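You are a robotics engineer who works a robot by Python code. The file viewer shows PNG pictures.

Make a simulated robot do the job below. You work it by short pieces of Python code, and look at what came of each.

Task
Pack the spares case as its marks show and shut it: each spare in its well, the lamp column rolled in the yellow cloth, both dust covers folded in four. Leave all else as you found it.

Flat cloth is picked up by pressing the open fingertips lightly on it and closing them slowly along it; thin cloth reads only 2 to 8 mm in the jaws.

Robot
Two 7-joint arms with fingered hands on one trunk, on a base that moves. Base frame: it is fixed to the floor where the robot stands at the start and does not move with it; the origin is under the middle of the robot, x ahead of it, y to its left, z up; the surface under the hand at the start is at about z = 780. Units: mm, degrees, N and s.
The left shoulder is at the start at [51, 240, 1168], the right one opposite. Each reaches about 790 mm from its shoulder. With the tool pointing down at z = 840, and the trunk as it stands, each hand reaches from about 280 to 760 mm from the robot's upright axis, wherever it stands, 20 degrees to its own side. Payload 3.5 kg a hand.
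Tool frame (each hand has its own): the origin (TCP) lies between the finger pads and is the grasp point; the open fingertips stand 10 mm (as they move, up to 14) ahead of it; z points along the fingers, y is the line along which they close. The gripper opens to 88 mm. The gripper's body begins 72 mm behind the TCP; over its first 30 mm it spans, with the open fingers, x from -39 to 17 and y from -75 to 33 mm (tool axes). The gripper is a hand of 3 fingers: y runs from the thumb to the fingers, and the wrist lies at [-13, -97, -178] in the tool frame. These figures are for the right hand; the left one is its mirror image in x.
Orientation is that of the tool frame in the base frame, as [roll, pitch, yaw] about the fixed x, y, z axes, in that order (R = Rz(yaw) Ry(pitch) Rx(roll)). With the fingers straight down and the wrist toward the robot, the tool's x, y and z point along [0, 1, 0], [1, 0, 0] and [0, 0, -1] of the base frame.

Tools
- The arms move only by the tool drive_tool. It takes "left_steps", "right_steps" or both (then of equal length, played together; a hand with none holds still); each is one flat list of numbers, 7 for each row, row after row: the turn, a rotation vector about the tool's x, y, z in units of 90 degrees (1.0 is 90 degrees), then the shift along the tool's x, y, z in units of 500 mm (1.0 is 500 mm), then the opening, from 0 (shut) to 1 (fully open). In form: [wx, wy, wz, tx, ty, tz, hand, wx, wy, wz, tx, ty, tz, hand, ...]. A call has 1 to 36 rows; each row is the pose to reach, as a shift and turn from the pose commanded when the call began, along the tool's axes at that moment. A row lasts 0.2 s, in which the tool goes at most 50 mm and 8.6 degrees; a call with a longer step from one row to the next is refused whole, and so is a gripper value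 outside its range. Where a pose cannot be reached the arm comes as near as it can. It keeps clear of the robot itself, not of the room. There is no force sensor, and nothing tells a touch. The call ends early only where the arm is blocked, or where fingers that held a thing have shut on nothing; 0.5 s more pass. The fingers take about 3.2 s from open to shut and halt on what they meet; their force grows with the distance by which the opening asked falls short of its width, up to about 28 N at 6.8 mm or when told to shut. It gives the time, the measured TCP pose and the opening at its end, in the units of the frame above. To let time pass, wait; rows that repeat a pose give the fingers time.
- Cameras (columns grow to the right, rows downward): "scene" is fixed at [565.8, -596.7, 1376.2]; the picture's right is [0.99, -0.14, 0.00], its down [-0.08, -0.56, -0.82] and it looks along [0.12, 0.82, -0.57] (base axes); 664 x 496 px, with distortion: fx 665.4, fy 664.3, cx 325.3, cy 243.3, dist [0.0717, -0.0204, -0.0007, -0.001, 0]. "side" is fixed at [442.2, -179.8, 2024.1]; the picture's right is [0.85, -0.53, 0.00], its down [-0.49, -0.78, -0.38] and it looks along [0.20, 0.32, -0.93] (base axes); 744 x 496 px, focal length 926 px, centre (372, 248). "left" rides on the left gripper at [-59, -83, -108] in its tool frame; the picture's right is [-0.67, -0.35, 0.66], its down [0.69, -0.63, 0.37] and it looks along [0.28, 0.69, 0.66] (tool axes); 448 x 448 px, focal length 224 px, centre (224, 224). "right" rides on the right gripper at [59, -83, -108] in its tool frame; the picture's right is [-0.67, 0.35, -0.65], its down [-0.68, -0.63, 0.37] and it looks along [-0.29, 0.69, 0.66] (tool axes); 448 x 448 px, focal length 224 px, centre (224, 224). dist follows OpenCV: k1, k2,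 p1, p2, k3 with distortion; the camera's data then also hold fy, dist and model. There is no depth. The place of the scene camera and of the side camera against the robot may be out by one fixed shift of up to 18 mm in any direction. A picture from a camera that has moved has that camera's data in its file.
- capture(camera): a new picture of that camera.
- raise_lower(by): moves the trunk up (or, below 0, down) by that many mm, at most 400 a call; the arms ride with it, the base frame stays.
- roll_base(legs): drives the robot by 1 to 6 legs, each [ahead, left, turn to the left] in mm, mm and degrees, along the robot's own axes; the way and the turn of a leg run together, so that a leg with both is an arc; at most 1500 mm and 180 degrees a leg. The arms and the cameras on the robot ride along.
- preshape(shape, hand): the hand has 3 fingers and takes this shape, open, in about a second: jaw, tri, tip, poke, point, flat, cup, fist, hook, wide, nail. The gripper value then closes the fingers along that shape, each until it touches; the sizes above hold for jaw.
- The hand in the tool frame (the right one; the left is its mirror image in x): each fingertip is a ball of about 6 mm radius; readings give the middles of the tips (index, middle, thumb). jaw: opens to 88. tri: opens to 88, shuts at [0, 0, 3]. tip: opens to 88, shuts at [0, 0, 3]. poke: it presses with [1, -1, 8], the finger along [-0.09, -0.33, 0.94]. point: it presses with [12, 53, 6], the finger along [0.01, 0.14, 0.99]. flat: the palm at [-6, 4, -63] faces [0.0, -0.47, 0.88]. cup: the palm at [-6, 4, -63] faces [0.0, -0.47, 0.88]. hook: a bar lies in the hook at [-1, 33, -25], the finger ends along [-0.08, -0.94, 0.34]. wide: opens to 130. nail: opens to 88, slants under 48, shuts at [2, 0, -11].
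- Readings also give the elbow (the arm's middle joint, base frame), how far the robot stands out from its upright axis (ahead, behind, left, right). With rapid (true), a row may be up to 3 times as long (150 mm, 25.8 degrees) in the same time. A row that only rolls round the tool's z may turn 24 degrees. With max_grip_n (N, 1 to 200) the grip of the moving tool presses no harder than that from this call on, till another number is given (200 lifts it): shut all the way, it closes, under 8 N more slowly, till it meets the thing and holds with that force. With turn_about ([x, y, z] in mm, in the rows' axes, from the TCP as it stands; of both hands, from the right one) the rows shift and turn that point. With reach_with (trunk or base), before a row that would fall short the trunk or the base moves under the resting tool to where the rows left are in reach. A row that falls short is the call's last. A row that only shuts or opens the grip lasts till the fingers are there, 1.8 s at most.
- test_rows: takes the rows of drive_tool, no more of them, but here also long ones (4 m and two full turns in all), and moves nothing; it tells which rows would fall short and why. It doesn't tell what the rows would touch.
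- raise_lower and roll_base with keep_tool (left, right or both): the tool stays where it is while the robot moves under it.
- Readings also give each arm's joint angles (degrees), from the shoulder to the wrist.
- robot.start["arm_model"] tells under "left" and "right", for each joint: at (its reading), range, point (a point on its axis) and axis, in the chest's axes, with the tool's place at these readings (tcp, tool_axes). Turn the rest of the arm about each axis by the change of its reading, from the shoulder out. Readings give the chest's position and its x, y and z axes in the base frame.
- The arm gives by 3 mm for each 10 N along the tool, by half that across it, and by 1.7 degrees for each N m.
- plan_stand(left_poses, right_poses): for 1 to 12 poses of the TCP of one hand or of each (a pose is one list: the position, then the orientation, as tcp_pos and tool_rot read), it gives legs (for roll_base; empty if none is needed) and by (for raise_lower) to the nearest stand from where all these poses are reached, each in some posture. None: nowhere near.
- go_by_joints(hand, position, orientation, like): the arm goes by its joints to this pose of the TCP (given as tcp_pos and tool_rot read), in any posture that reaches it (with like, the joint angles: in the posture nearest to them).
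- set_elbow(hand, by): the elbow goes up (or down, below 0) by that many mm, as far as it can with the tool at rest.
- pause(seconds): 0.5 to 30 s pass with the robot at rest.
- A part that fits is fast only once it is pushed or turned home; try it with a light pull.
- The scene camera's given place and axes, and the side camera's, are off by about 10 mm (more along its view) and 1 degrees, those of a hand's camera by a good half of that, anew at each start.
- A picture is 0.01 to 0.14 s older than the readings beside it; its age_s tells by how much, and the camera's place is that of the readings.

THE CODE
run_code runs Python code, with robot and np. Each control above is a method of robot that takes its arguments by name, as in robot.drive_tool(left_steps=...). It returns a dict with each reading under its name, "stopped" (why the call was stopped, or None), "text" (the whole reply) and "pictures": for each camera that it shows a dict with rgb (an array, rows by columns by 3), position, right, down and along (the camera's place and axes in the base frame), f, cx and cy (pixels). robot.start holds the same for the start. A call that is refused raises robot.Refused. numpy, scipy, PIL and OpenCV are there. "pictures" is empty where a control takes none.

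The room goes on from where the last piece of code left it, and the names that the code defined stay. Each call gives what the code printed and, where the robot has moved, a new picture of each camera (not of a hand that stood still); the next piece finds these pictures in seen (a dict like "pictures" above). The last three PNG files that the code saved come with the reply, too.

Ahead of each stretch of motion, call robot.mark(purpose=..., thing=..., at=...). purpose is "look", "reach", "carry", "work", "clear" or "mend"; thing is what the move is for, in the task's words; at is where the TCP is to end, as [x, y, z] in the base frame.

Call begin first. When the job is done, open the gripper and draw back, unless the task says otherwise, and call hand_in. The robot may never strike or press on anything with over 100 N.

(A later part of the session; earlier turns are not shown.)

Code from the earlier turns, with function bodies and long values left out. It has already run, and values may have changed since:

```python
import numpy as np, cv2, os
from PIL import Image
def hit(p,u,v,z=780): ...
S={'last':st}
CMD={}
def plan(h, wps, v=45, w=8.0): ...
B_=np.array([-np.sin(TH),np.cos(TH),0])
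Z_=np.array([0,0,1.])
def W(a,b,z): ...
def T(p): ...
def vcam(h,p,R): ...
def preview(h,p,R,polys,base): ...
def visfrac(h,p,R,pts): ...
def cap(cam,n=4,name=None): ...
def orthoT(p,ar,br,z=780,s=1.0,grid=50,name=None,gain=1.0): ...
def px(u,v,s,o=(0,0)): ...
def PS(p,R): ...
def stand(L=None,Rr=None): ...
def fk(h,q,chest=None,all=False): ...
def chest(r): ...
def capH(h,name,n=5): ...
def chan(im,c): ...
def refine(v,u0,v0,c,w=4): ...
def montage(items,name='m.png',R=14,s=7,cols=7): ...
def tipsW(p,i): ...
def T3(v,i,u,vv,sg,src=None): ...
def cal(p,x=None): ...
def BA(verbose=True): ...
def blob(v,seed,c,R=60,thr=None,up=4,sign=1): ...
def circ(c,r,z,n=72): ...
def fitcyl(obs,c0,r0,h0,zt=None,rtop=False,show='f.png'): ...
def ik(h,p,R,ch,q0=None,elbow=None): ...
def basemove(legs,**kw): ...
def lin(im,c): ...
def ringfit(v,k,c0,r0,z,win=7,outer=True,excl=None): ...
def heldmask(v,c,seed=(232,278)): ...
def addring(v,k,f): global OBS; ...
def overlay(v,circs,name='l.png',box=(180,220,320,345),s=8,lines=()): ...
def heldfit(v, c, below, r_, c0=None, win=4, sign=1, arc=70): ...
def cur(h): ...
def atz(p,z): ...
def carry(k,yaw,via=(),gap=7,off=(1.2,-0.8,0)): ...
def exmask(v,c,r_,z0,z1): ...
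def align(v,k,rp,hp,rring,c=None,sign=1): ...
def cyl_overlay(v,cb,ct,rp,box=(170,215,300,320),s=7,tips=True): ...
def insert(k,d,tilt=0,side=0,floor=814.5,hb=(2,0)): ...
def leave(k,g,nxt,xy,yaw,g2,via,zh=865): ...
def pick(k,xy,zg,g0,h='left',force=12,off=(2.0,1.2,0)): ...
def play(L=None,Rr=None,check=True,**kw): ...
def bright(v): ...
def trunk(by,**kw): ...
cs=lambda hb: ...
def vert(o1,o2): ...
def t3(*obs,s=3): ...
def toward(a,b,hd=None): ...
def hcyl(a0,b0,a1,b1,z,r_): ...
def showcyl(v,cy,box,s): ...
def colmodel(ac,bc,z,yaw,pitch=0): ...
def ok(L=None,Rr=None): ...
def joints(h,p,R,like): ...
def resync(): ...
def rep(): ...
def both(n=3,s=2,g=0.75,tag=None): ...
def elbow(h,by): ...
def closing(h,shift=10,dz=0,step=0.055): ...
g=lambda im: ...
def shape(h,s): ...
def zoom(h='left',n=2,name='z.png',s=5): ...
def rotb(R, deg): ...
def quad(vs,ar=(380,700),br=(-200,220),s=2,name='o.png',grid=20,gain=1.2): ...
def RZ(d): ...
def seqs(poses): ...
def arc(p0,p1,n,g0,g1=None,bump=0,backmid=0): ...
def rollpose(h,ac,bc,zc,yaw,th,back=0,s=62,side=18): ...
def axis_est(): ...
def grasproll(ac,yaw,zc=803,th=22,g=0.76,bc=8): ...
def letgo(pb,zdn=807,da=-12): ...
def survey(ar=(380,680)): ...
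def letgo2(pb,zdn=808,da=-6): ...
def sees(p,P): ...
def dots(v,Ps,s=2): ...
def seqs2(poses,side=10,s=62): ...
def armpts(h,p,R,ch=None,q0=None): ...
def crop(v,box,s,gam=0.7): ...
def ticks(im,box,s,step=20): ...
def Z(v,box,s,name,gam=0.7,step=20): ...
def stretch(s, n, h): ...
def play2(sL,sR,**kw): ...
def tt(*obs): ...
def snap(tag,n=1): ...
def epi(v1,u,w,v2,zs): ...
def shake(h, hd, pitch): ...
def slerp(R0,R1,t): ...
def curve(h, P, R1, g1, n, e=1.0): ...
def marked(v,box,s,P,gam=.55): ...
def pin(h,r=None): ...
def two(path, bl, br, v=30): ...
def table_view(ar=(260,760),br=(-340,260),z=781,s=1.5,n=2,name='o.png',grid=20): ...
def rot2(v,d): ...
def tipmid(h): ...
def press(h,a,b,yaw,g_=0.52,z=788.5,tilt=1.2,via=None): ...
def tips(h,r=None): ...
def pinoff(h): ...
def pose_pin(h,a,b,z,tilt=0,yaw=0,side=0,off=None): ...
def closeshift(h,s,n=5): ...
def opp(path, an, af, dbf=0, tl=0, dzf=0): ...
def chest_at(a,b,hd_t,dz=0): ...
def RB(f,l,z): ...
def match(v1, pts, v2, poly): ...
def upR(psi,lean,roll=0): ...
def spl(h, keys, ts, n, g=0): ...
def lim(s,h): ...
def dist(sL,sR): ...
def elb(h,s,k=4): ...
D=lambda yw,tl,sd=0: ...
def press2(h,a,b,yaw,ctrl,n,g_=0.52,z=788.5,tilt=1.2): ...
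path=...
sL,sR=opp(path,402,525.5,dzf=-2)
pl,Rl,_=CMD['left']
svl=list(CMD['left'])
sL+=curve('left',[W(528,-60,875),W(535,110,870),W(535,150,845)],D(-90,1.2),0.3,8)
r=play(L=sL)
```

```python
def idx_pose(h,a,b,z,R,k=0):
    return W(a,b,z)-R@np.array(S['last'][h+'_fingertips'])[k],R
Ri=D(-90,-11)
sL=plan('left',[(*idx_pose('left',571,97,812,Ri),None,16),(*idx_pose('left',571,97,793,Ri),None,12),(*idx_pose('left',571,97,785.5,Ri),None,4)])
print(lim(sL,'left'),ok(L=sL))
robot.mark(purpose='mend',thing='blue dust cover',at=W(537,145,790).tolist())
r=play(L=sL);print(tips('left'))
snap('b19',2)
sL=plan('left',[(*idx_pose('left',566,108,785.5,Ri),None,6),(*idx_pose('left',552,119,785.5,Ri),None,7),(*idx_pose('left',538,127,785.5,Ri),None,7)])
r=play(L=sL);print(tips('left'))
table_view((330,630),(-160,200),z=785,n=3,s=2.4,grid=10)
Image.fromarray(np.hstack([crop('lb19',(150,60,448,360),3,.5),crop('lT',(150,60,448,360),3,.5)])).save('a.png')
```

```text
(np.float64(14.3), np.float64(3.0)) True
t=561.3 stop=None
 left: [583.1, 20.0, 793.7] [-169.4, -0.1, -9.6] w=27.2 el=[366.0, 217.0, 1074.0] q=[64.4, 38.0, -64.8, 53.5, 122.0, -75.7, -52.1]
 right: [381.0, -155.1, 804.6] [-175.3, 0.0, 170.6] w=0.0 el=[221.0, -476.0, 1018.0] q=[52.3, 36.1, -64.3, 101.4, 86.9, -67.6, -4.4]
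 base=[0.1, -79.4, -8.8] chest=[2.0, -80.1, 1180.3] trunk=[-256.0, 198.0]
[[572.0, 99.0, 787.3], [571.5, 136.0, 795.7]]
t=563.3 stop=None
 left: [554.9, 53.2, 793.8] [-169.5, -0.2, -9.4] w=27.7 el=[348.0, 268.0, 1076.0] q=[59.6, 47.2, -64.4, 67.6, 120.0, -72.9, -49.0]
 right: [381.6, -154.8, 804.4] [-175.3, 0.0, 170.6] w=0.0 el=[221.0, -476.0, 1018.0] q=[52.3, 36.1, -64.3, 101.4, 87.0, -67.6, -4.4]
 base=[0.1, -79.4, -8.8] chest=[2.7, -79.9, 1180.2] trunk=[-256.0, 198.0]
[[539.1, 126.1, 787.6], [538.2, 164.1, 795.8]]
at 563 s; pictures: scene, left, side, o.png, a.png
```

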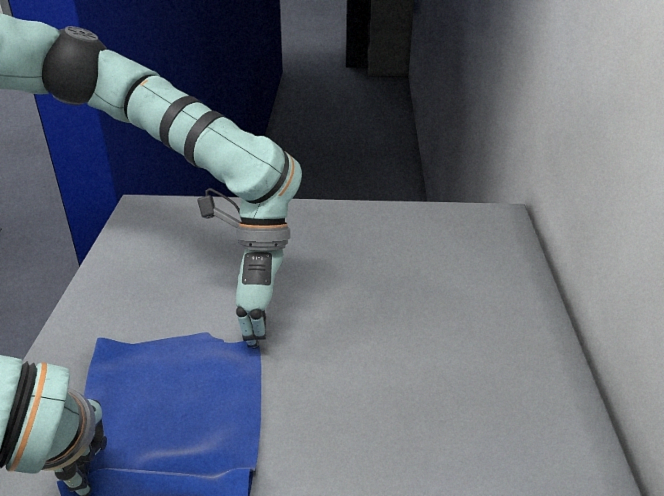

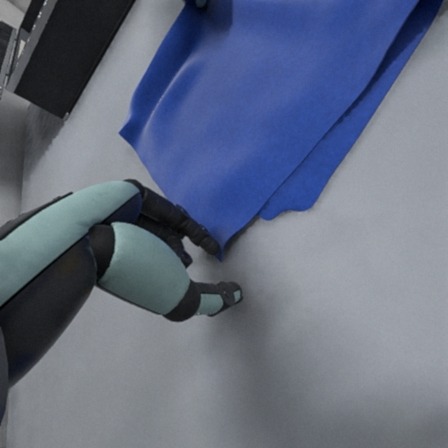

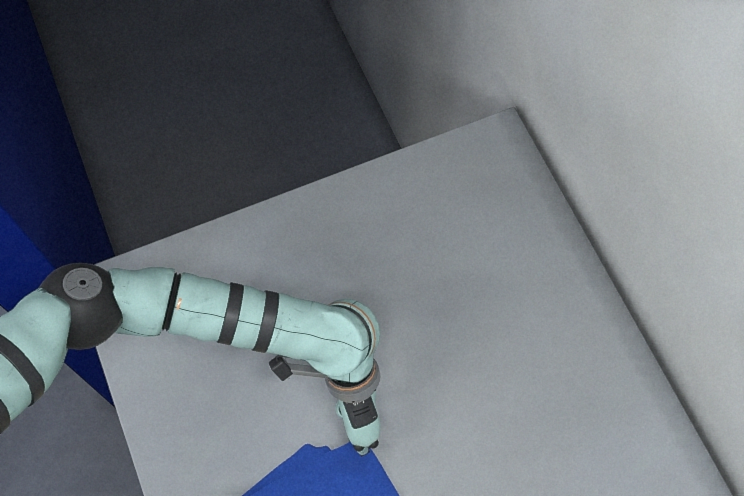

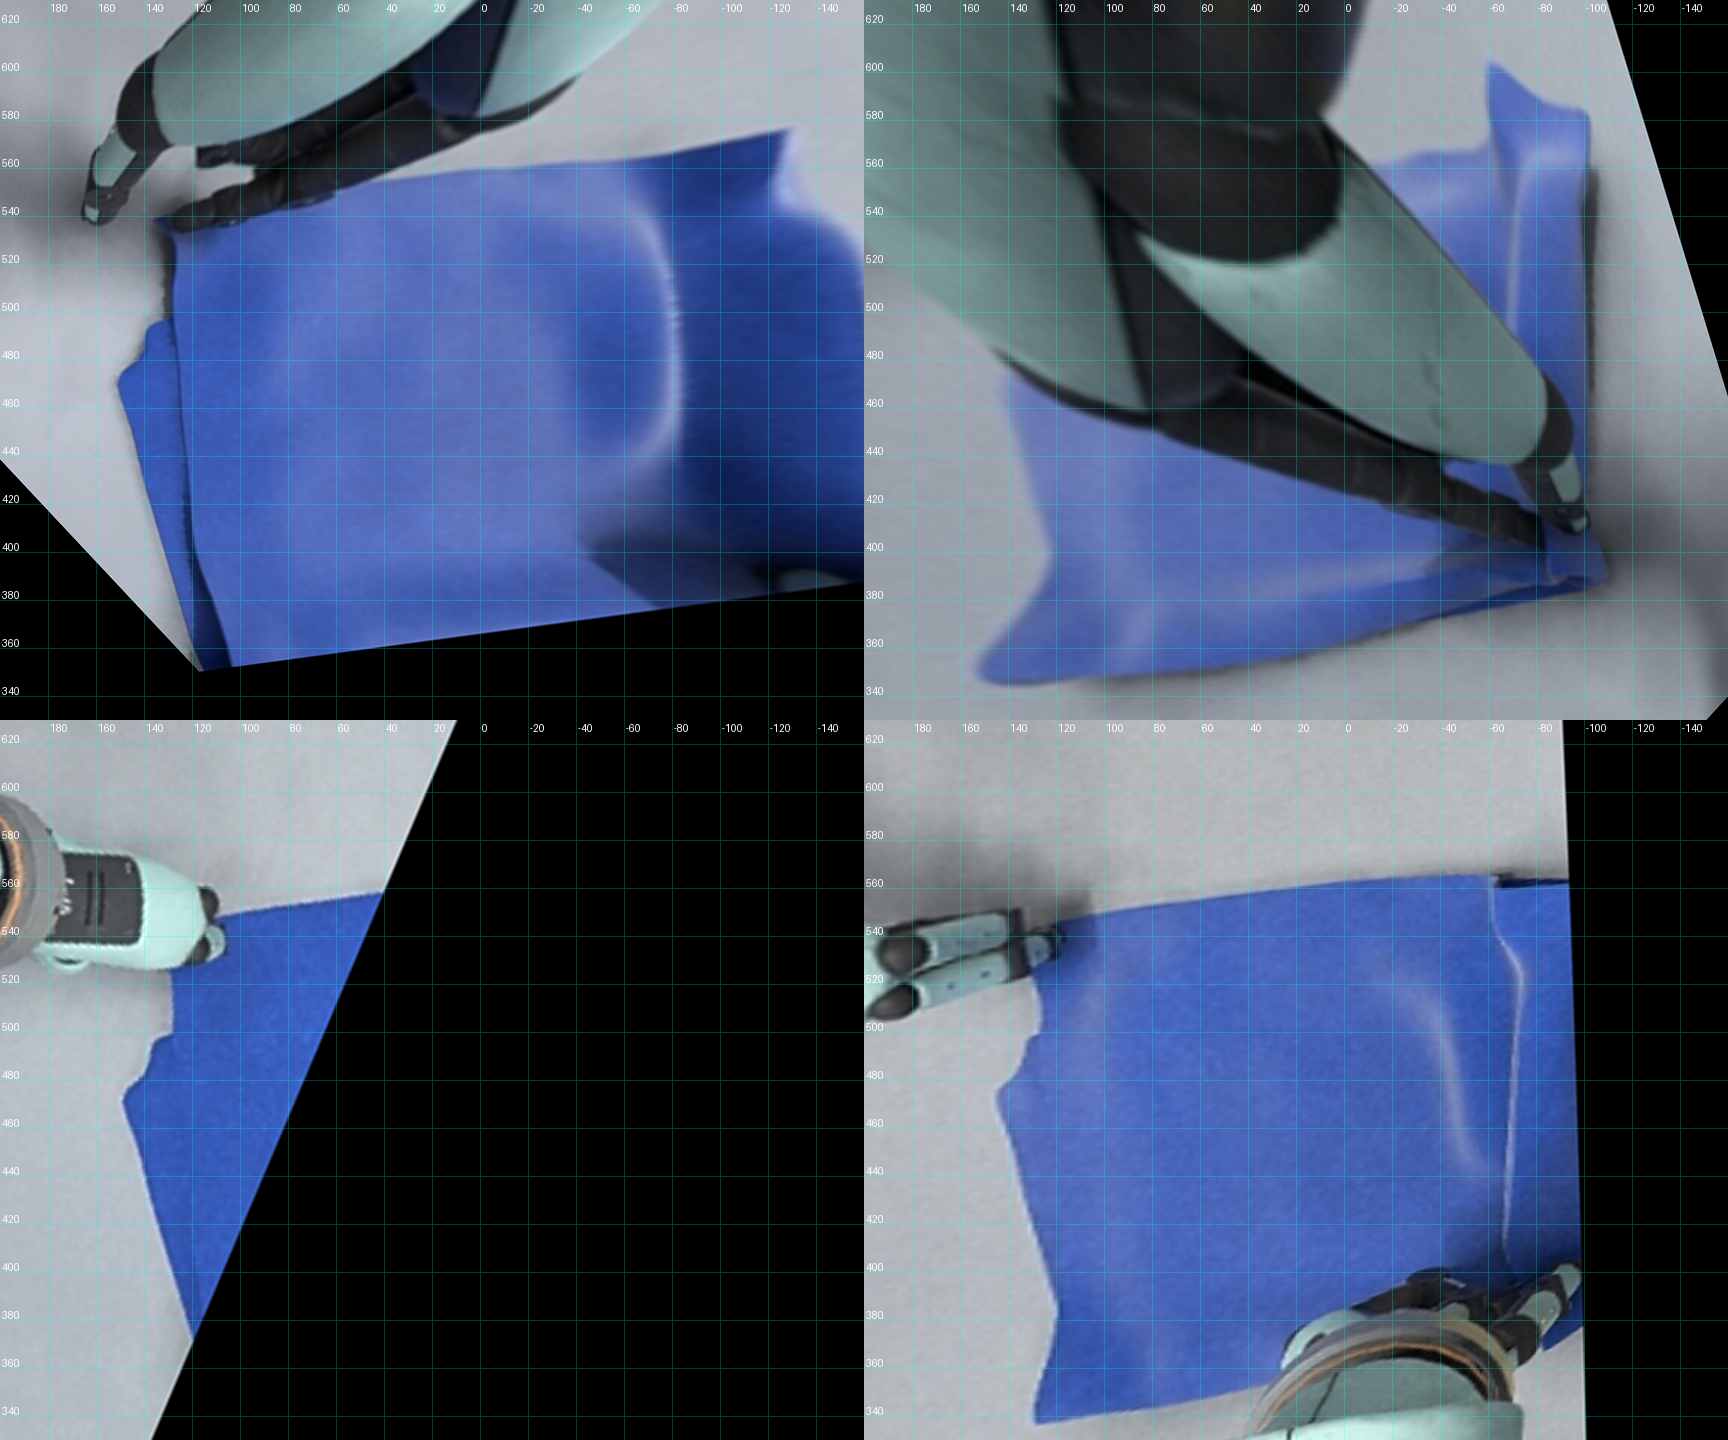

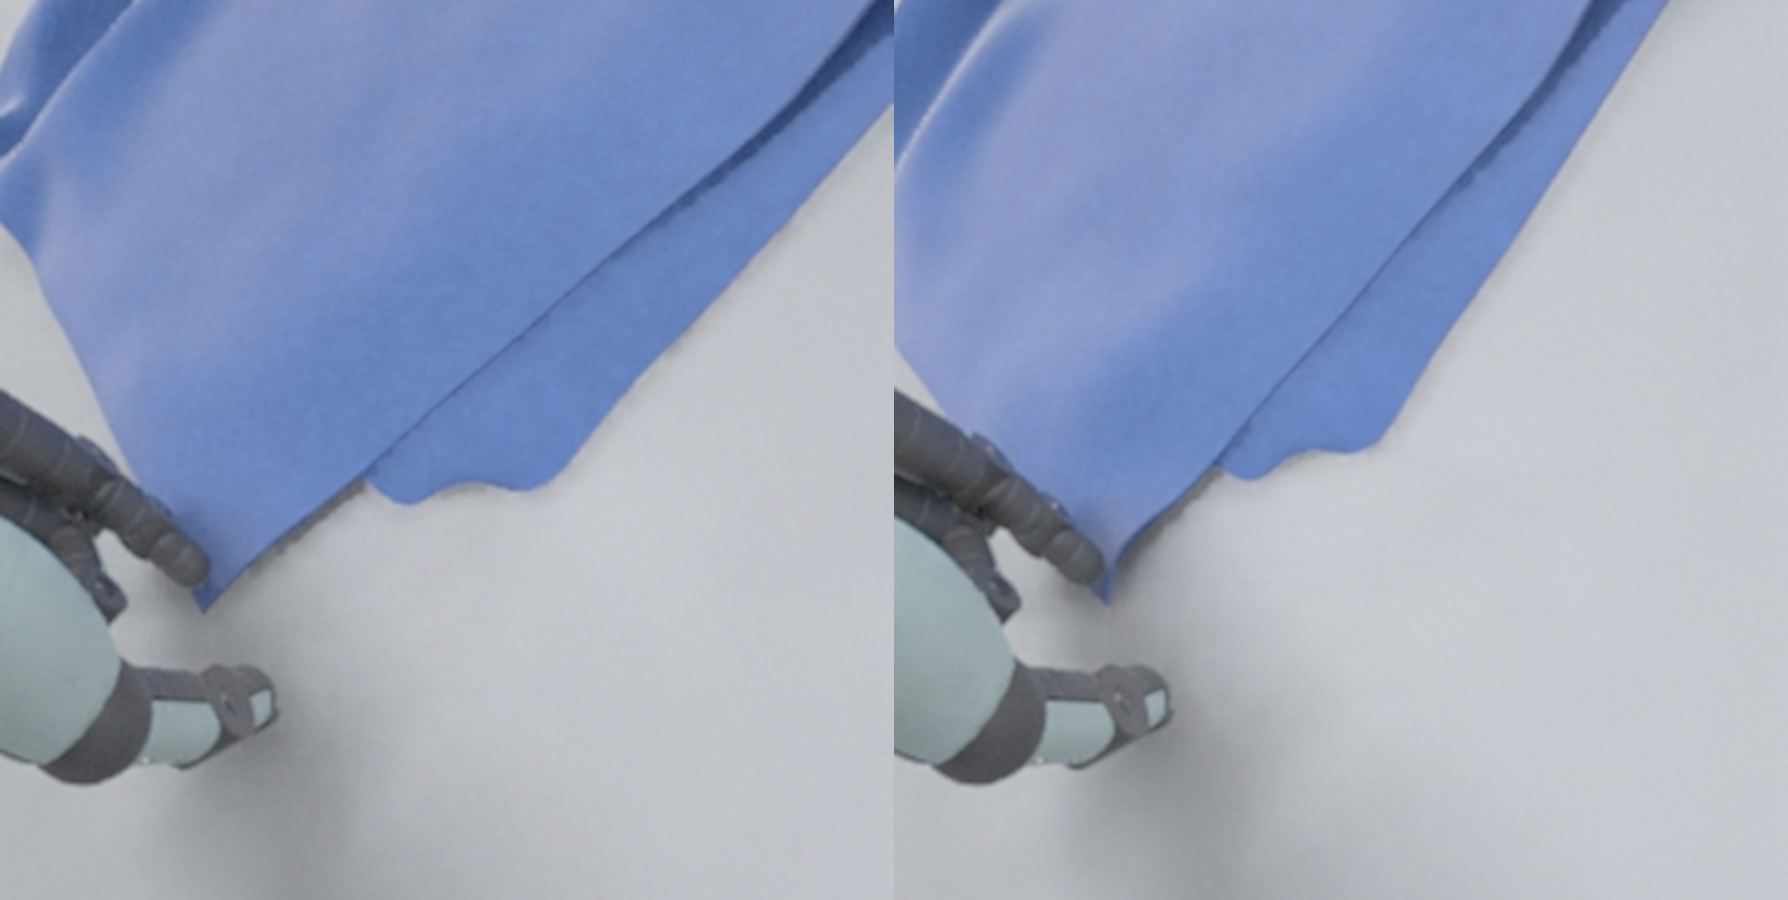

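```python
pl,Rl,_=CMD['left'];pr,Rr_,_=CMD['right']
robot.mark(purpose='mend',thing='blue dust cover',at=W(540,100,789).tolist())
r=play(L=plan('left',[(pl+Z_*16,None,0.36,8)]),Rr=plan('right',[(None,None,0.2),(None,None,0.4)]))
Rg=D(-82,1.0);pg=W(540,99.5,788.3)-Rg@tipmid('left')
sL=plan('left',[(pg+Z_*20,Rg,0.37,14)])
sR=plan('right',[(pr+Z_*45,None,0.4,15)])
print(ok(sL,sR));r=play2(sL,sR);print(tips('left'),tips('right'))
table_view((330,630),(-160,200),z=785,n=3,s=2.4,grid=10)
```

```text
t=564.2 stop=None
 left: [554.1, 54.2, 807.3] [-169.2, -0.1, -9.5] w=30.8 el=[350.0, 273.0, 1088.0] q=[61.5, 49.0, -66.3, 69.9, 121.5, -72.8, -47.5]
 right: [381.6, -154.7, 804.5] [-175.3, 0.0, 170.6] w=30.0 el=[221.0, -476.0, 1019.0] q=[52.3, 36.1, -64.3, 101.5, 86.9, -67.6, -4.3]
 base=[0.1, -79.4, -8.8] chest=[3.2, -79.6, 1180.5] trunk=[-256.0, 198.0]
True
t=565.6 stop=None
 left: [549.0, 10.6, 807.1] [179.1, 0.1, -1.5] w=30.8 el=[340.0, 275.0, 1066.0] q=[56.7, 47.6, -61.1, 71.8, 123.0, -63.3, -47.4]
 right: [381.7, -154.3, 849.7] [-175.3, 0.0, 170.6] w=36.1 el=[231.0, -484.0, 1040.0] q=[56.1, 38.5, -62.2, 106.8, 91.1, -72.2, 1.4]
 base=[0.1, -79.4, -8.8] chest=[3.5, -79.5, 1180.1] trunk=[-256.0, 198.0]
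[[543.2, 79.0, 803.5], [536.7, 123.1, 803.8]] [[401.7, -65.2, 844.9], [401.3, -113.5, 850.3]]
at 566 s; pictures: scene, right, left, side, o.png
```

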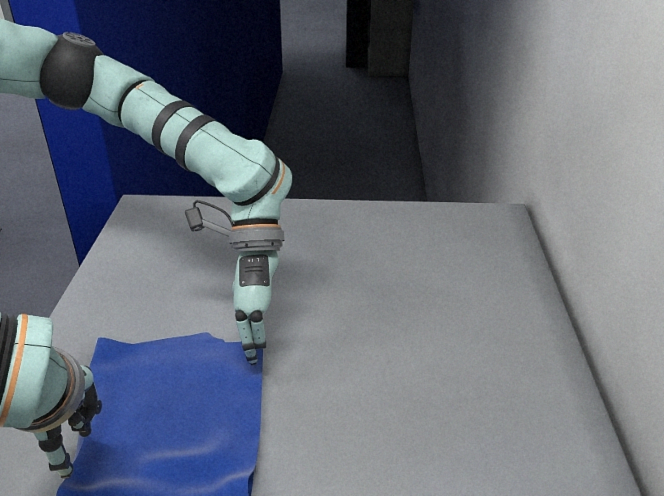

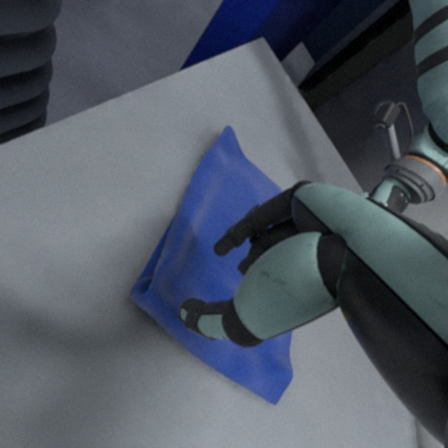

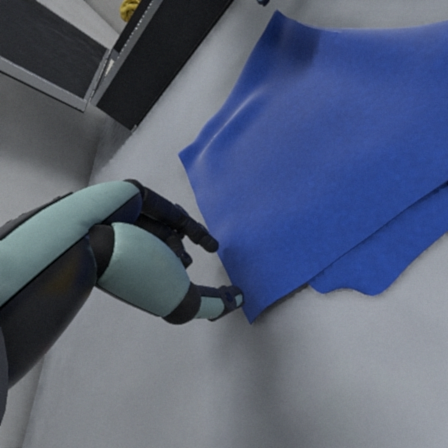

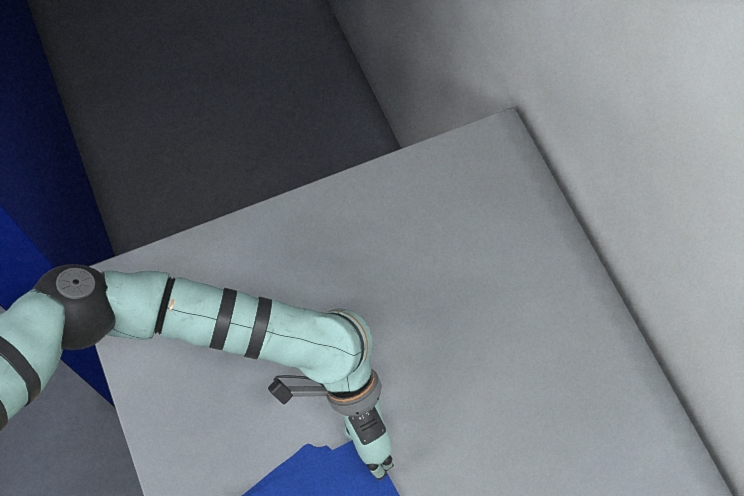

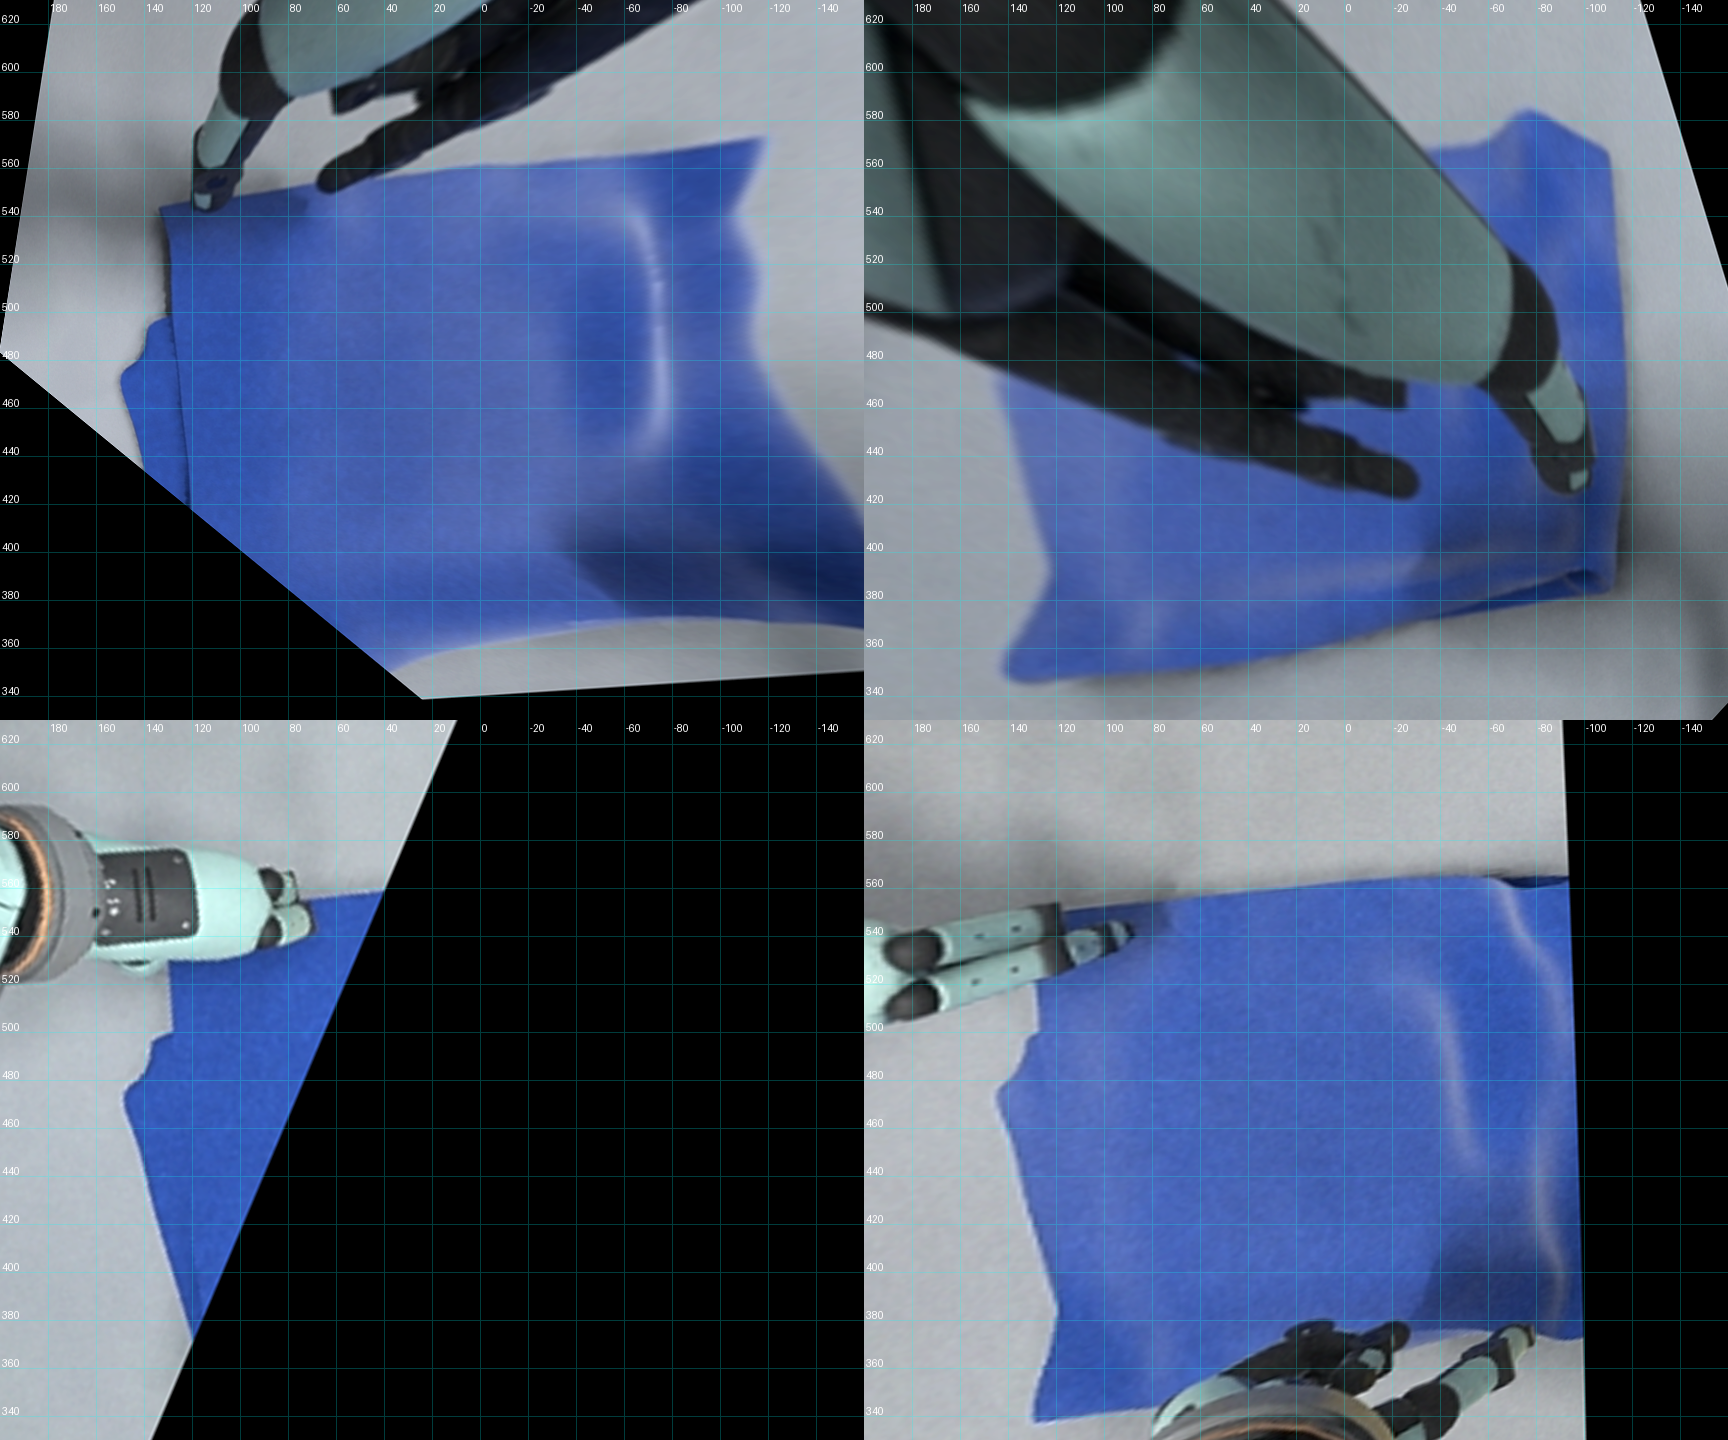

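```python
pg=W(538.3,97.8,788.3)-Rg@tipmid('left')
r=play(L=plan('left',[(pg+Z_*7,None,None,13),(pg,None,None,4)]));print(tips('left'))
r=play(L=plan('left',[(None,None,0)]),max_grip_n=15);print(tips('left'))
snap('b20',2)
pr,Rr_,_=CMD['right']
sL=plan('left',[(pg+Z_*20,None,0,10),(pg+Z_*75-B_*12,D(-75,8),0,20)])
sR=curve('right',[W(410,-130,900),W(430,-190,930)],D(70,12),0.42,5)
r=play2(sL,sR);print(tips('left'))
snap('b21',2)
Image.fromarray(np.hstack([crop('lb20',(120,120,400,400),3,.5),crop('lb21',(120,120,400,400),3,.5)])).save('a.png')
Z('scb21',(60,230,330,496),4,'b.png',0.5)
```

```text
OFF left [-0.1  0.3  3.1] 0.2
t=566.8 stop=None
 left: [546.7, 7.9, 791.4] [178.8, -0.1, -1.4] w=32.5 el=[338.0, 269.0, 1056.0] q=[55.3, 45.7, -60.8, 69.5, 122.3, -62.4, -49.6]
 right: [381.1, -154.7, 849.4] [-175.3, 0.0, 170.6] w=36.1 el=[231.0, -484.0, 1040.0] q=[56.1, 38.4, -62.2, 106.5, 91.2, -72.1, 1.2]
 base=[0.1, -79.4, -8.8] chest=[1.9, -79.8, 1180.3] trunk=[-256.0, 198.0]
[[540.9, 76.3, 788.4], [534.2, 120.9, 788.6]]
t=569.3 stop=None
 left: [546.4, 7.7, 790.4] [178.8, 0.0, -1.5] w=11.8 el=[338.0, 269.0, 1056.0] q=[55.3, 45.6, -60.8, 69.5, 122.2, -62.3, -49.6]
 right: [381.1, -154.6, 849.8] [-175.3, 0.0, 170.6] w=36.1 el=[231.0, -484.0, 1040.0] q=[56.1, 38.4, -62.2, 106.6, 91.2, -72.1, 1.3]
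 base=[0.1, -79.5, -8.8] chest=[2.2, -79.8, 1180.1] trunk=[-256.0, 198.0]
[[539.3, 85.0, 788.9], [538.6, 96.9, 790.3]]
t=570.9 stop=None
 left: [545.0, -3.6, 862.4] [171.8, -0.2, 5.5] w=11.2 el=[331.0, 305.0, 1084.0] q=[56.0, 54.3, -58.3, 83.6, 122.7, -55.3, -39.7]
 right: [393.6, -258.9, 930.2] [167.9, 0.2, 150.4] w=36.4 el=[132.0, -582.0, 1075.0] q=[41.8, 62.6, -43.3, 121.4, 93.8, -53.6, 0.2]
 base=[0.1, -79.4, -8.8] chest=[3.5, -79.8, 1179.6] trunk=[-256.0, 198.0]
[[541.4, 73.8, 862.5], [537.8, 84.9, 862.8]]
at 572 s; pictures: scene, right, left, side, a.png, b.png
```

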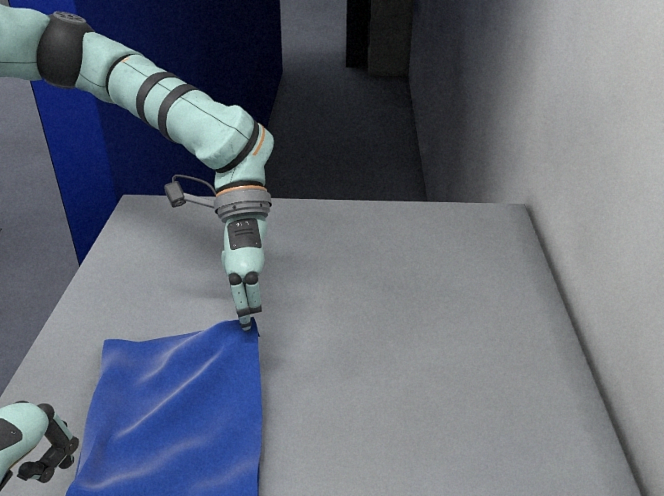

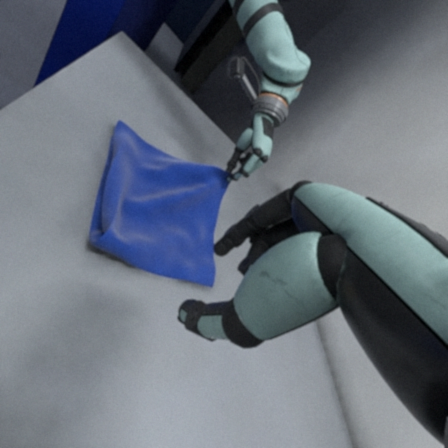

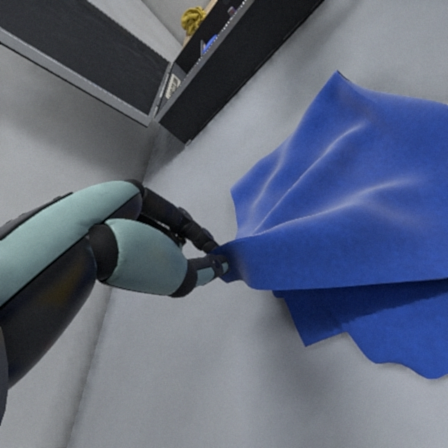

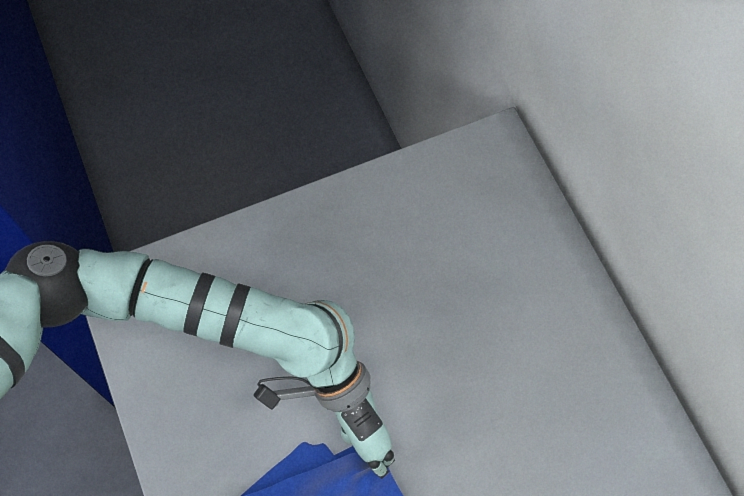

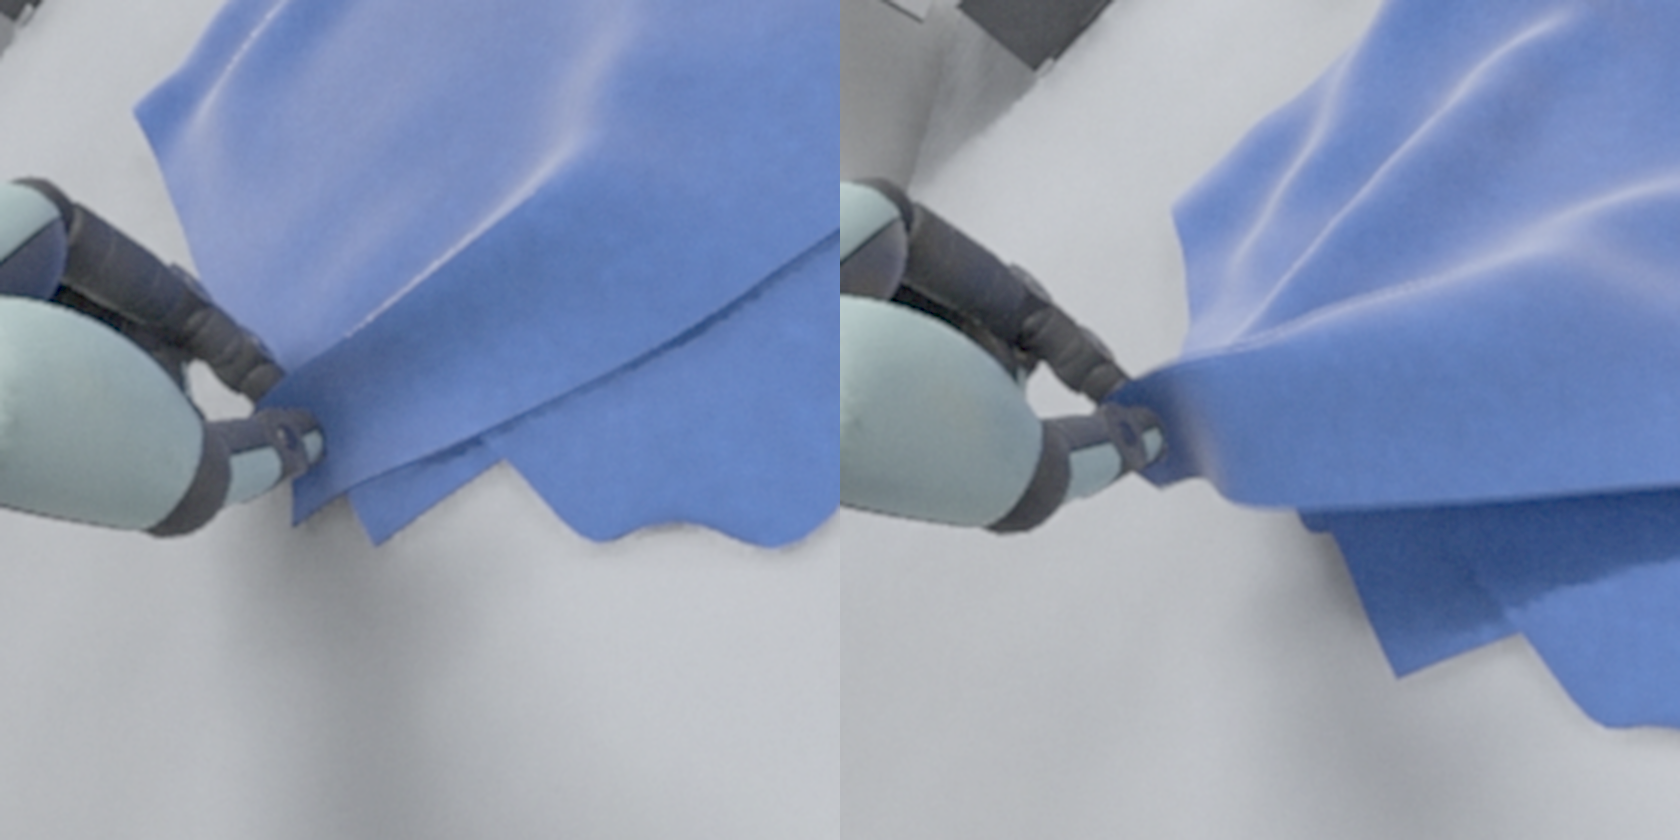

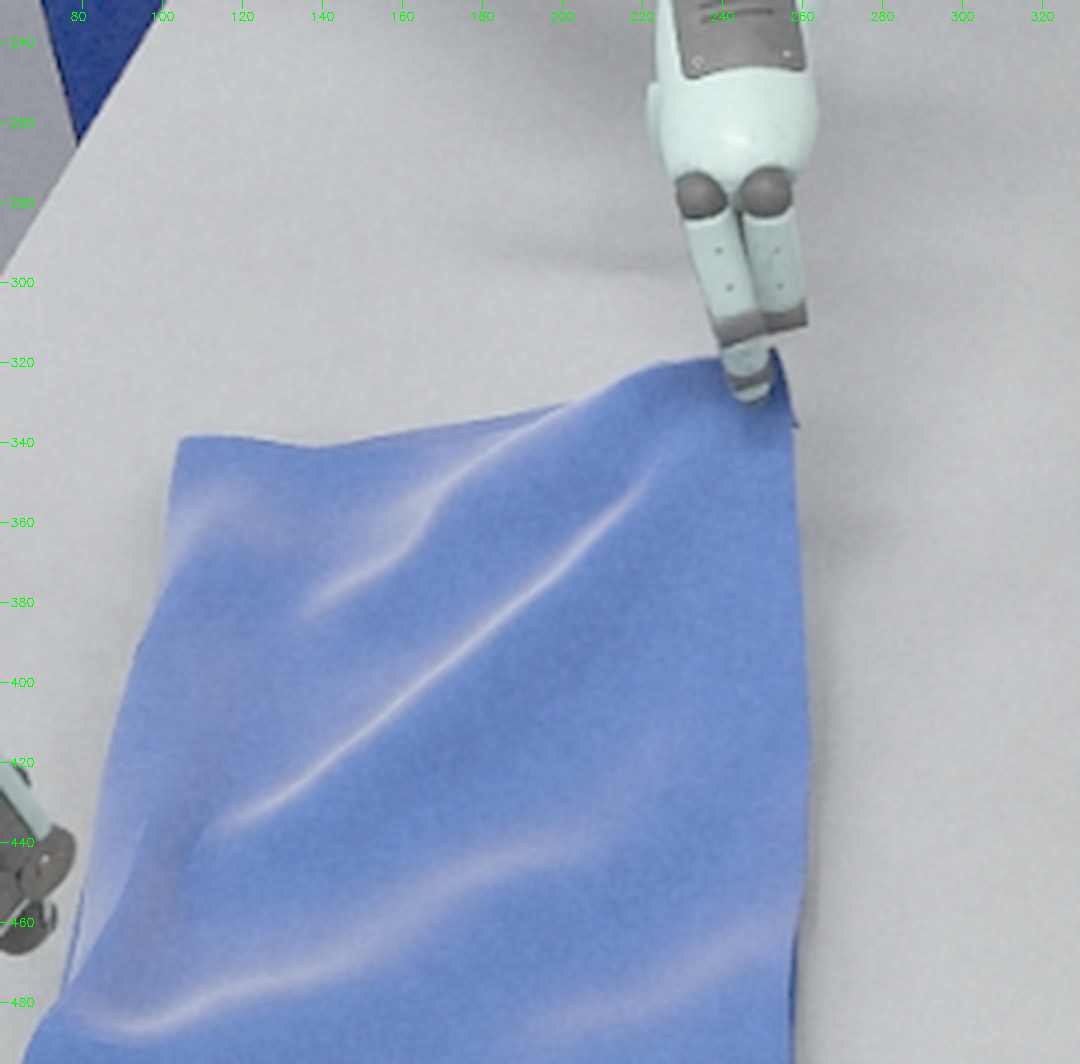

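```python
for u,v in[(306,346),(279,296),(273,290),(347,331),(375,361),(430,379)]: print((u,v),T(hit(cal('lb21'),u,v,783)).round())
Z('lb21',(240,260,448,400),6,'a.png',0.45,10)
```

```text
(306, 346) [531. 124. 783.]
(279, 296) [542.  81. 783.]
(273, 290) [547.  74. 783.]
(347, 331) [499. 122. 783.]
(375, 361) [491. 141. 783.]
(430, 379) [470. 153. 783.]
at 572 s; pictures: a.png
```

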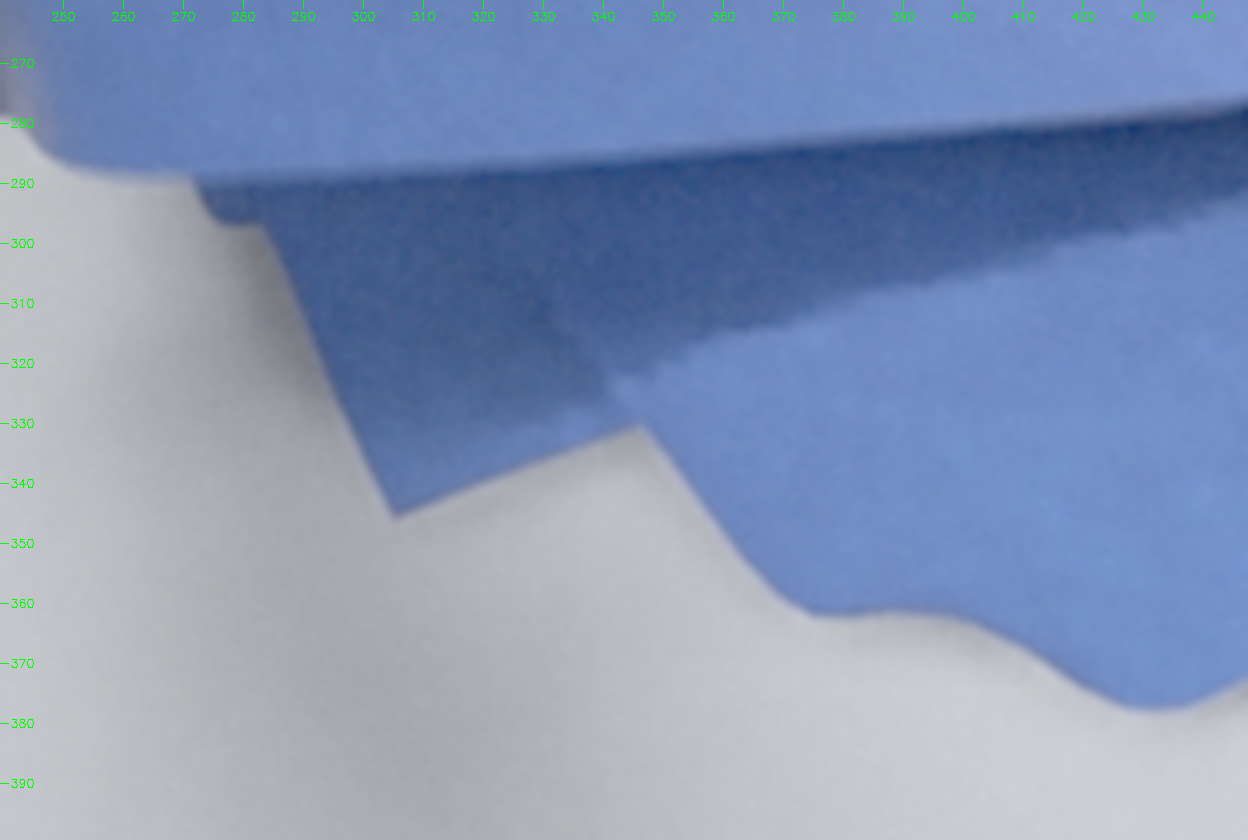

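```python
p1,R1=pose_pin('left',580,70,1460,70,-15)
sL=curve('left',[W(540,60,1050),W(560,60,1330),p1],R1,0,20)
sR=curve('right',[W(450,-230,980),W(460,-240,1060)],D(40,40),0.45,20)
print(lim(sL,'left'),lim(sR,'right'),ok(sL,sR))
robot.mark(purpose='mend',thing='blue dust cover',at=p1.tolist())
r=play(L=sL,Rr=sR);print(tips('left'),T(np.array(r['left_elbow'])),T(np.array(r['right_elbow'])))
snap('b22',3)
Z('scb22',(130,0,430,340),3.5,'a.png',0.5)
Z('rb22',(0,0,260,220),4,'b.png',0.5)
```

```text
(np.float64(33.3), np.float64(4.2)) (np.float64(8.1), np.float64(2.0)) True
t=576.9 stop=None
 left: [580.3, -24.6, 1452.7] [110.2, 0.1, 65.2] w=9.8 el=[354.0, 292.0, 1247.0] q=[88.3, 62.1, -30.4, 108.9, 44.8, -66.0, 75.4]
 right: [414.6, -312.6, 1059.9] [140.1, 0.3, 120.3] w=38.9 el=[47.0, -592.0, 1043.0] q=[18.1, 62.4, -10.4, 137.3, 58.1, -43.0, 35.2]
 base=[0.1, -79.4, -8.8] chest=[2.4, -80.4, 1180.3] trunk=[-256.0, 198.0]
[[581.7, 68.3, 1462.5], [576.5, 70.0, 1453.6]] [ 300.95  346.42 1247.  ] [ 144.06 -576.12 1043.  ]
at 578 s; pictures: scene, right, left, side, a.png, b.png
```

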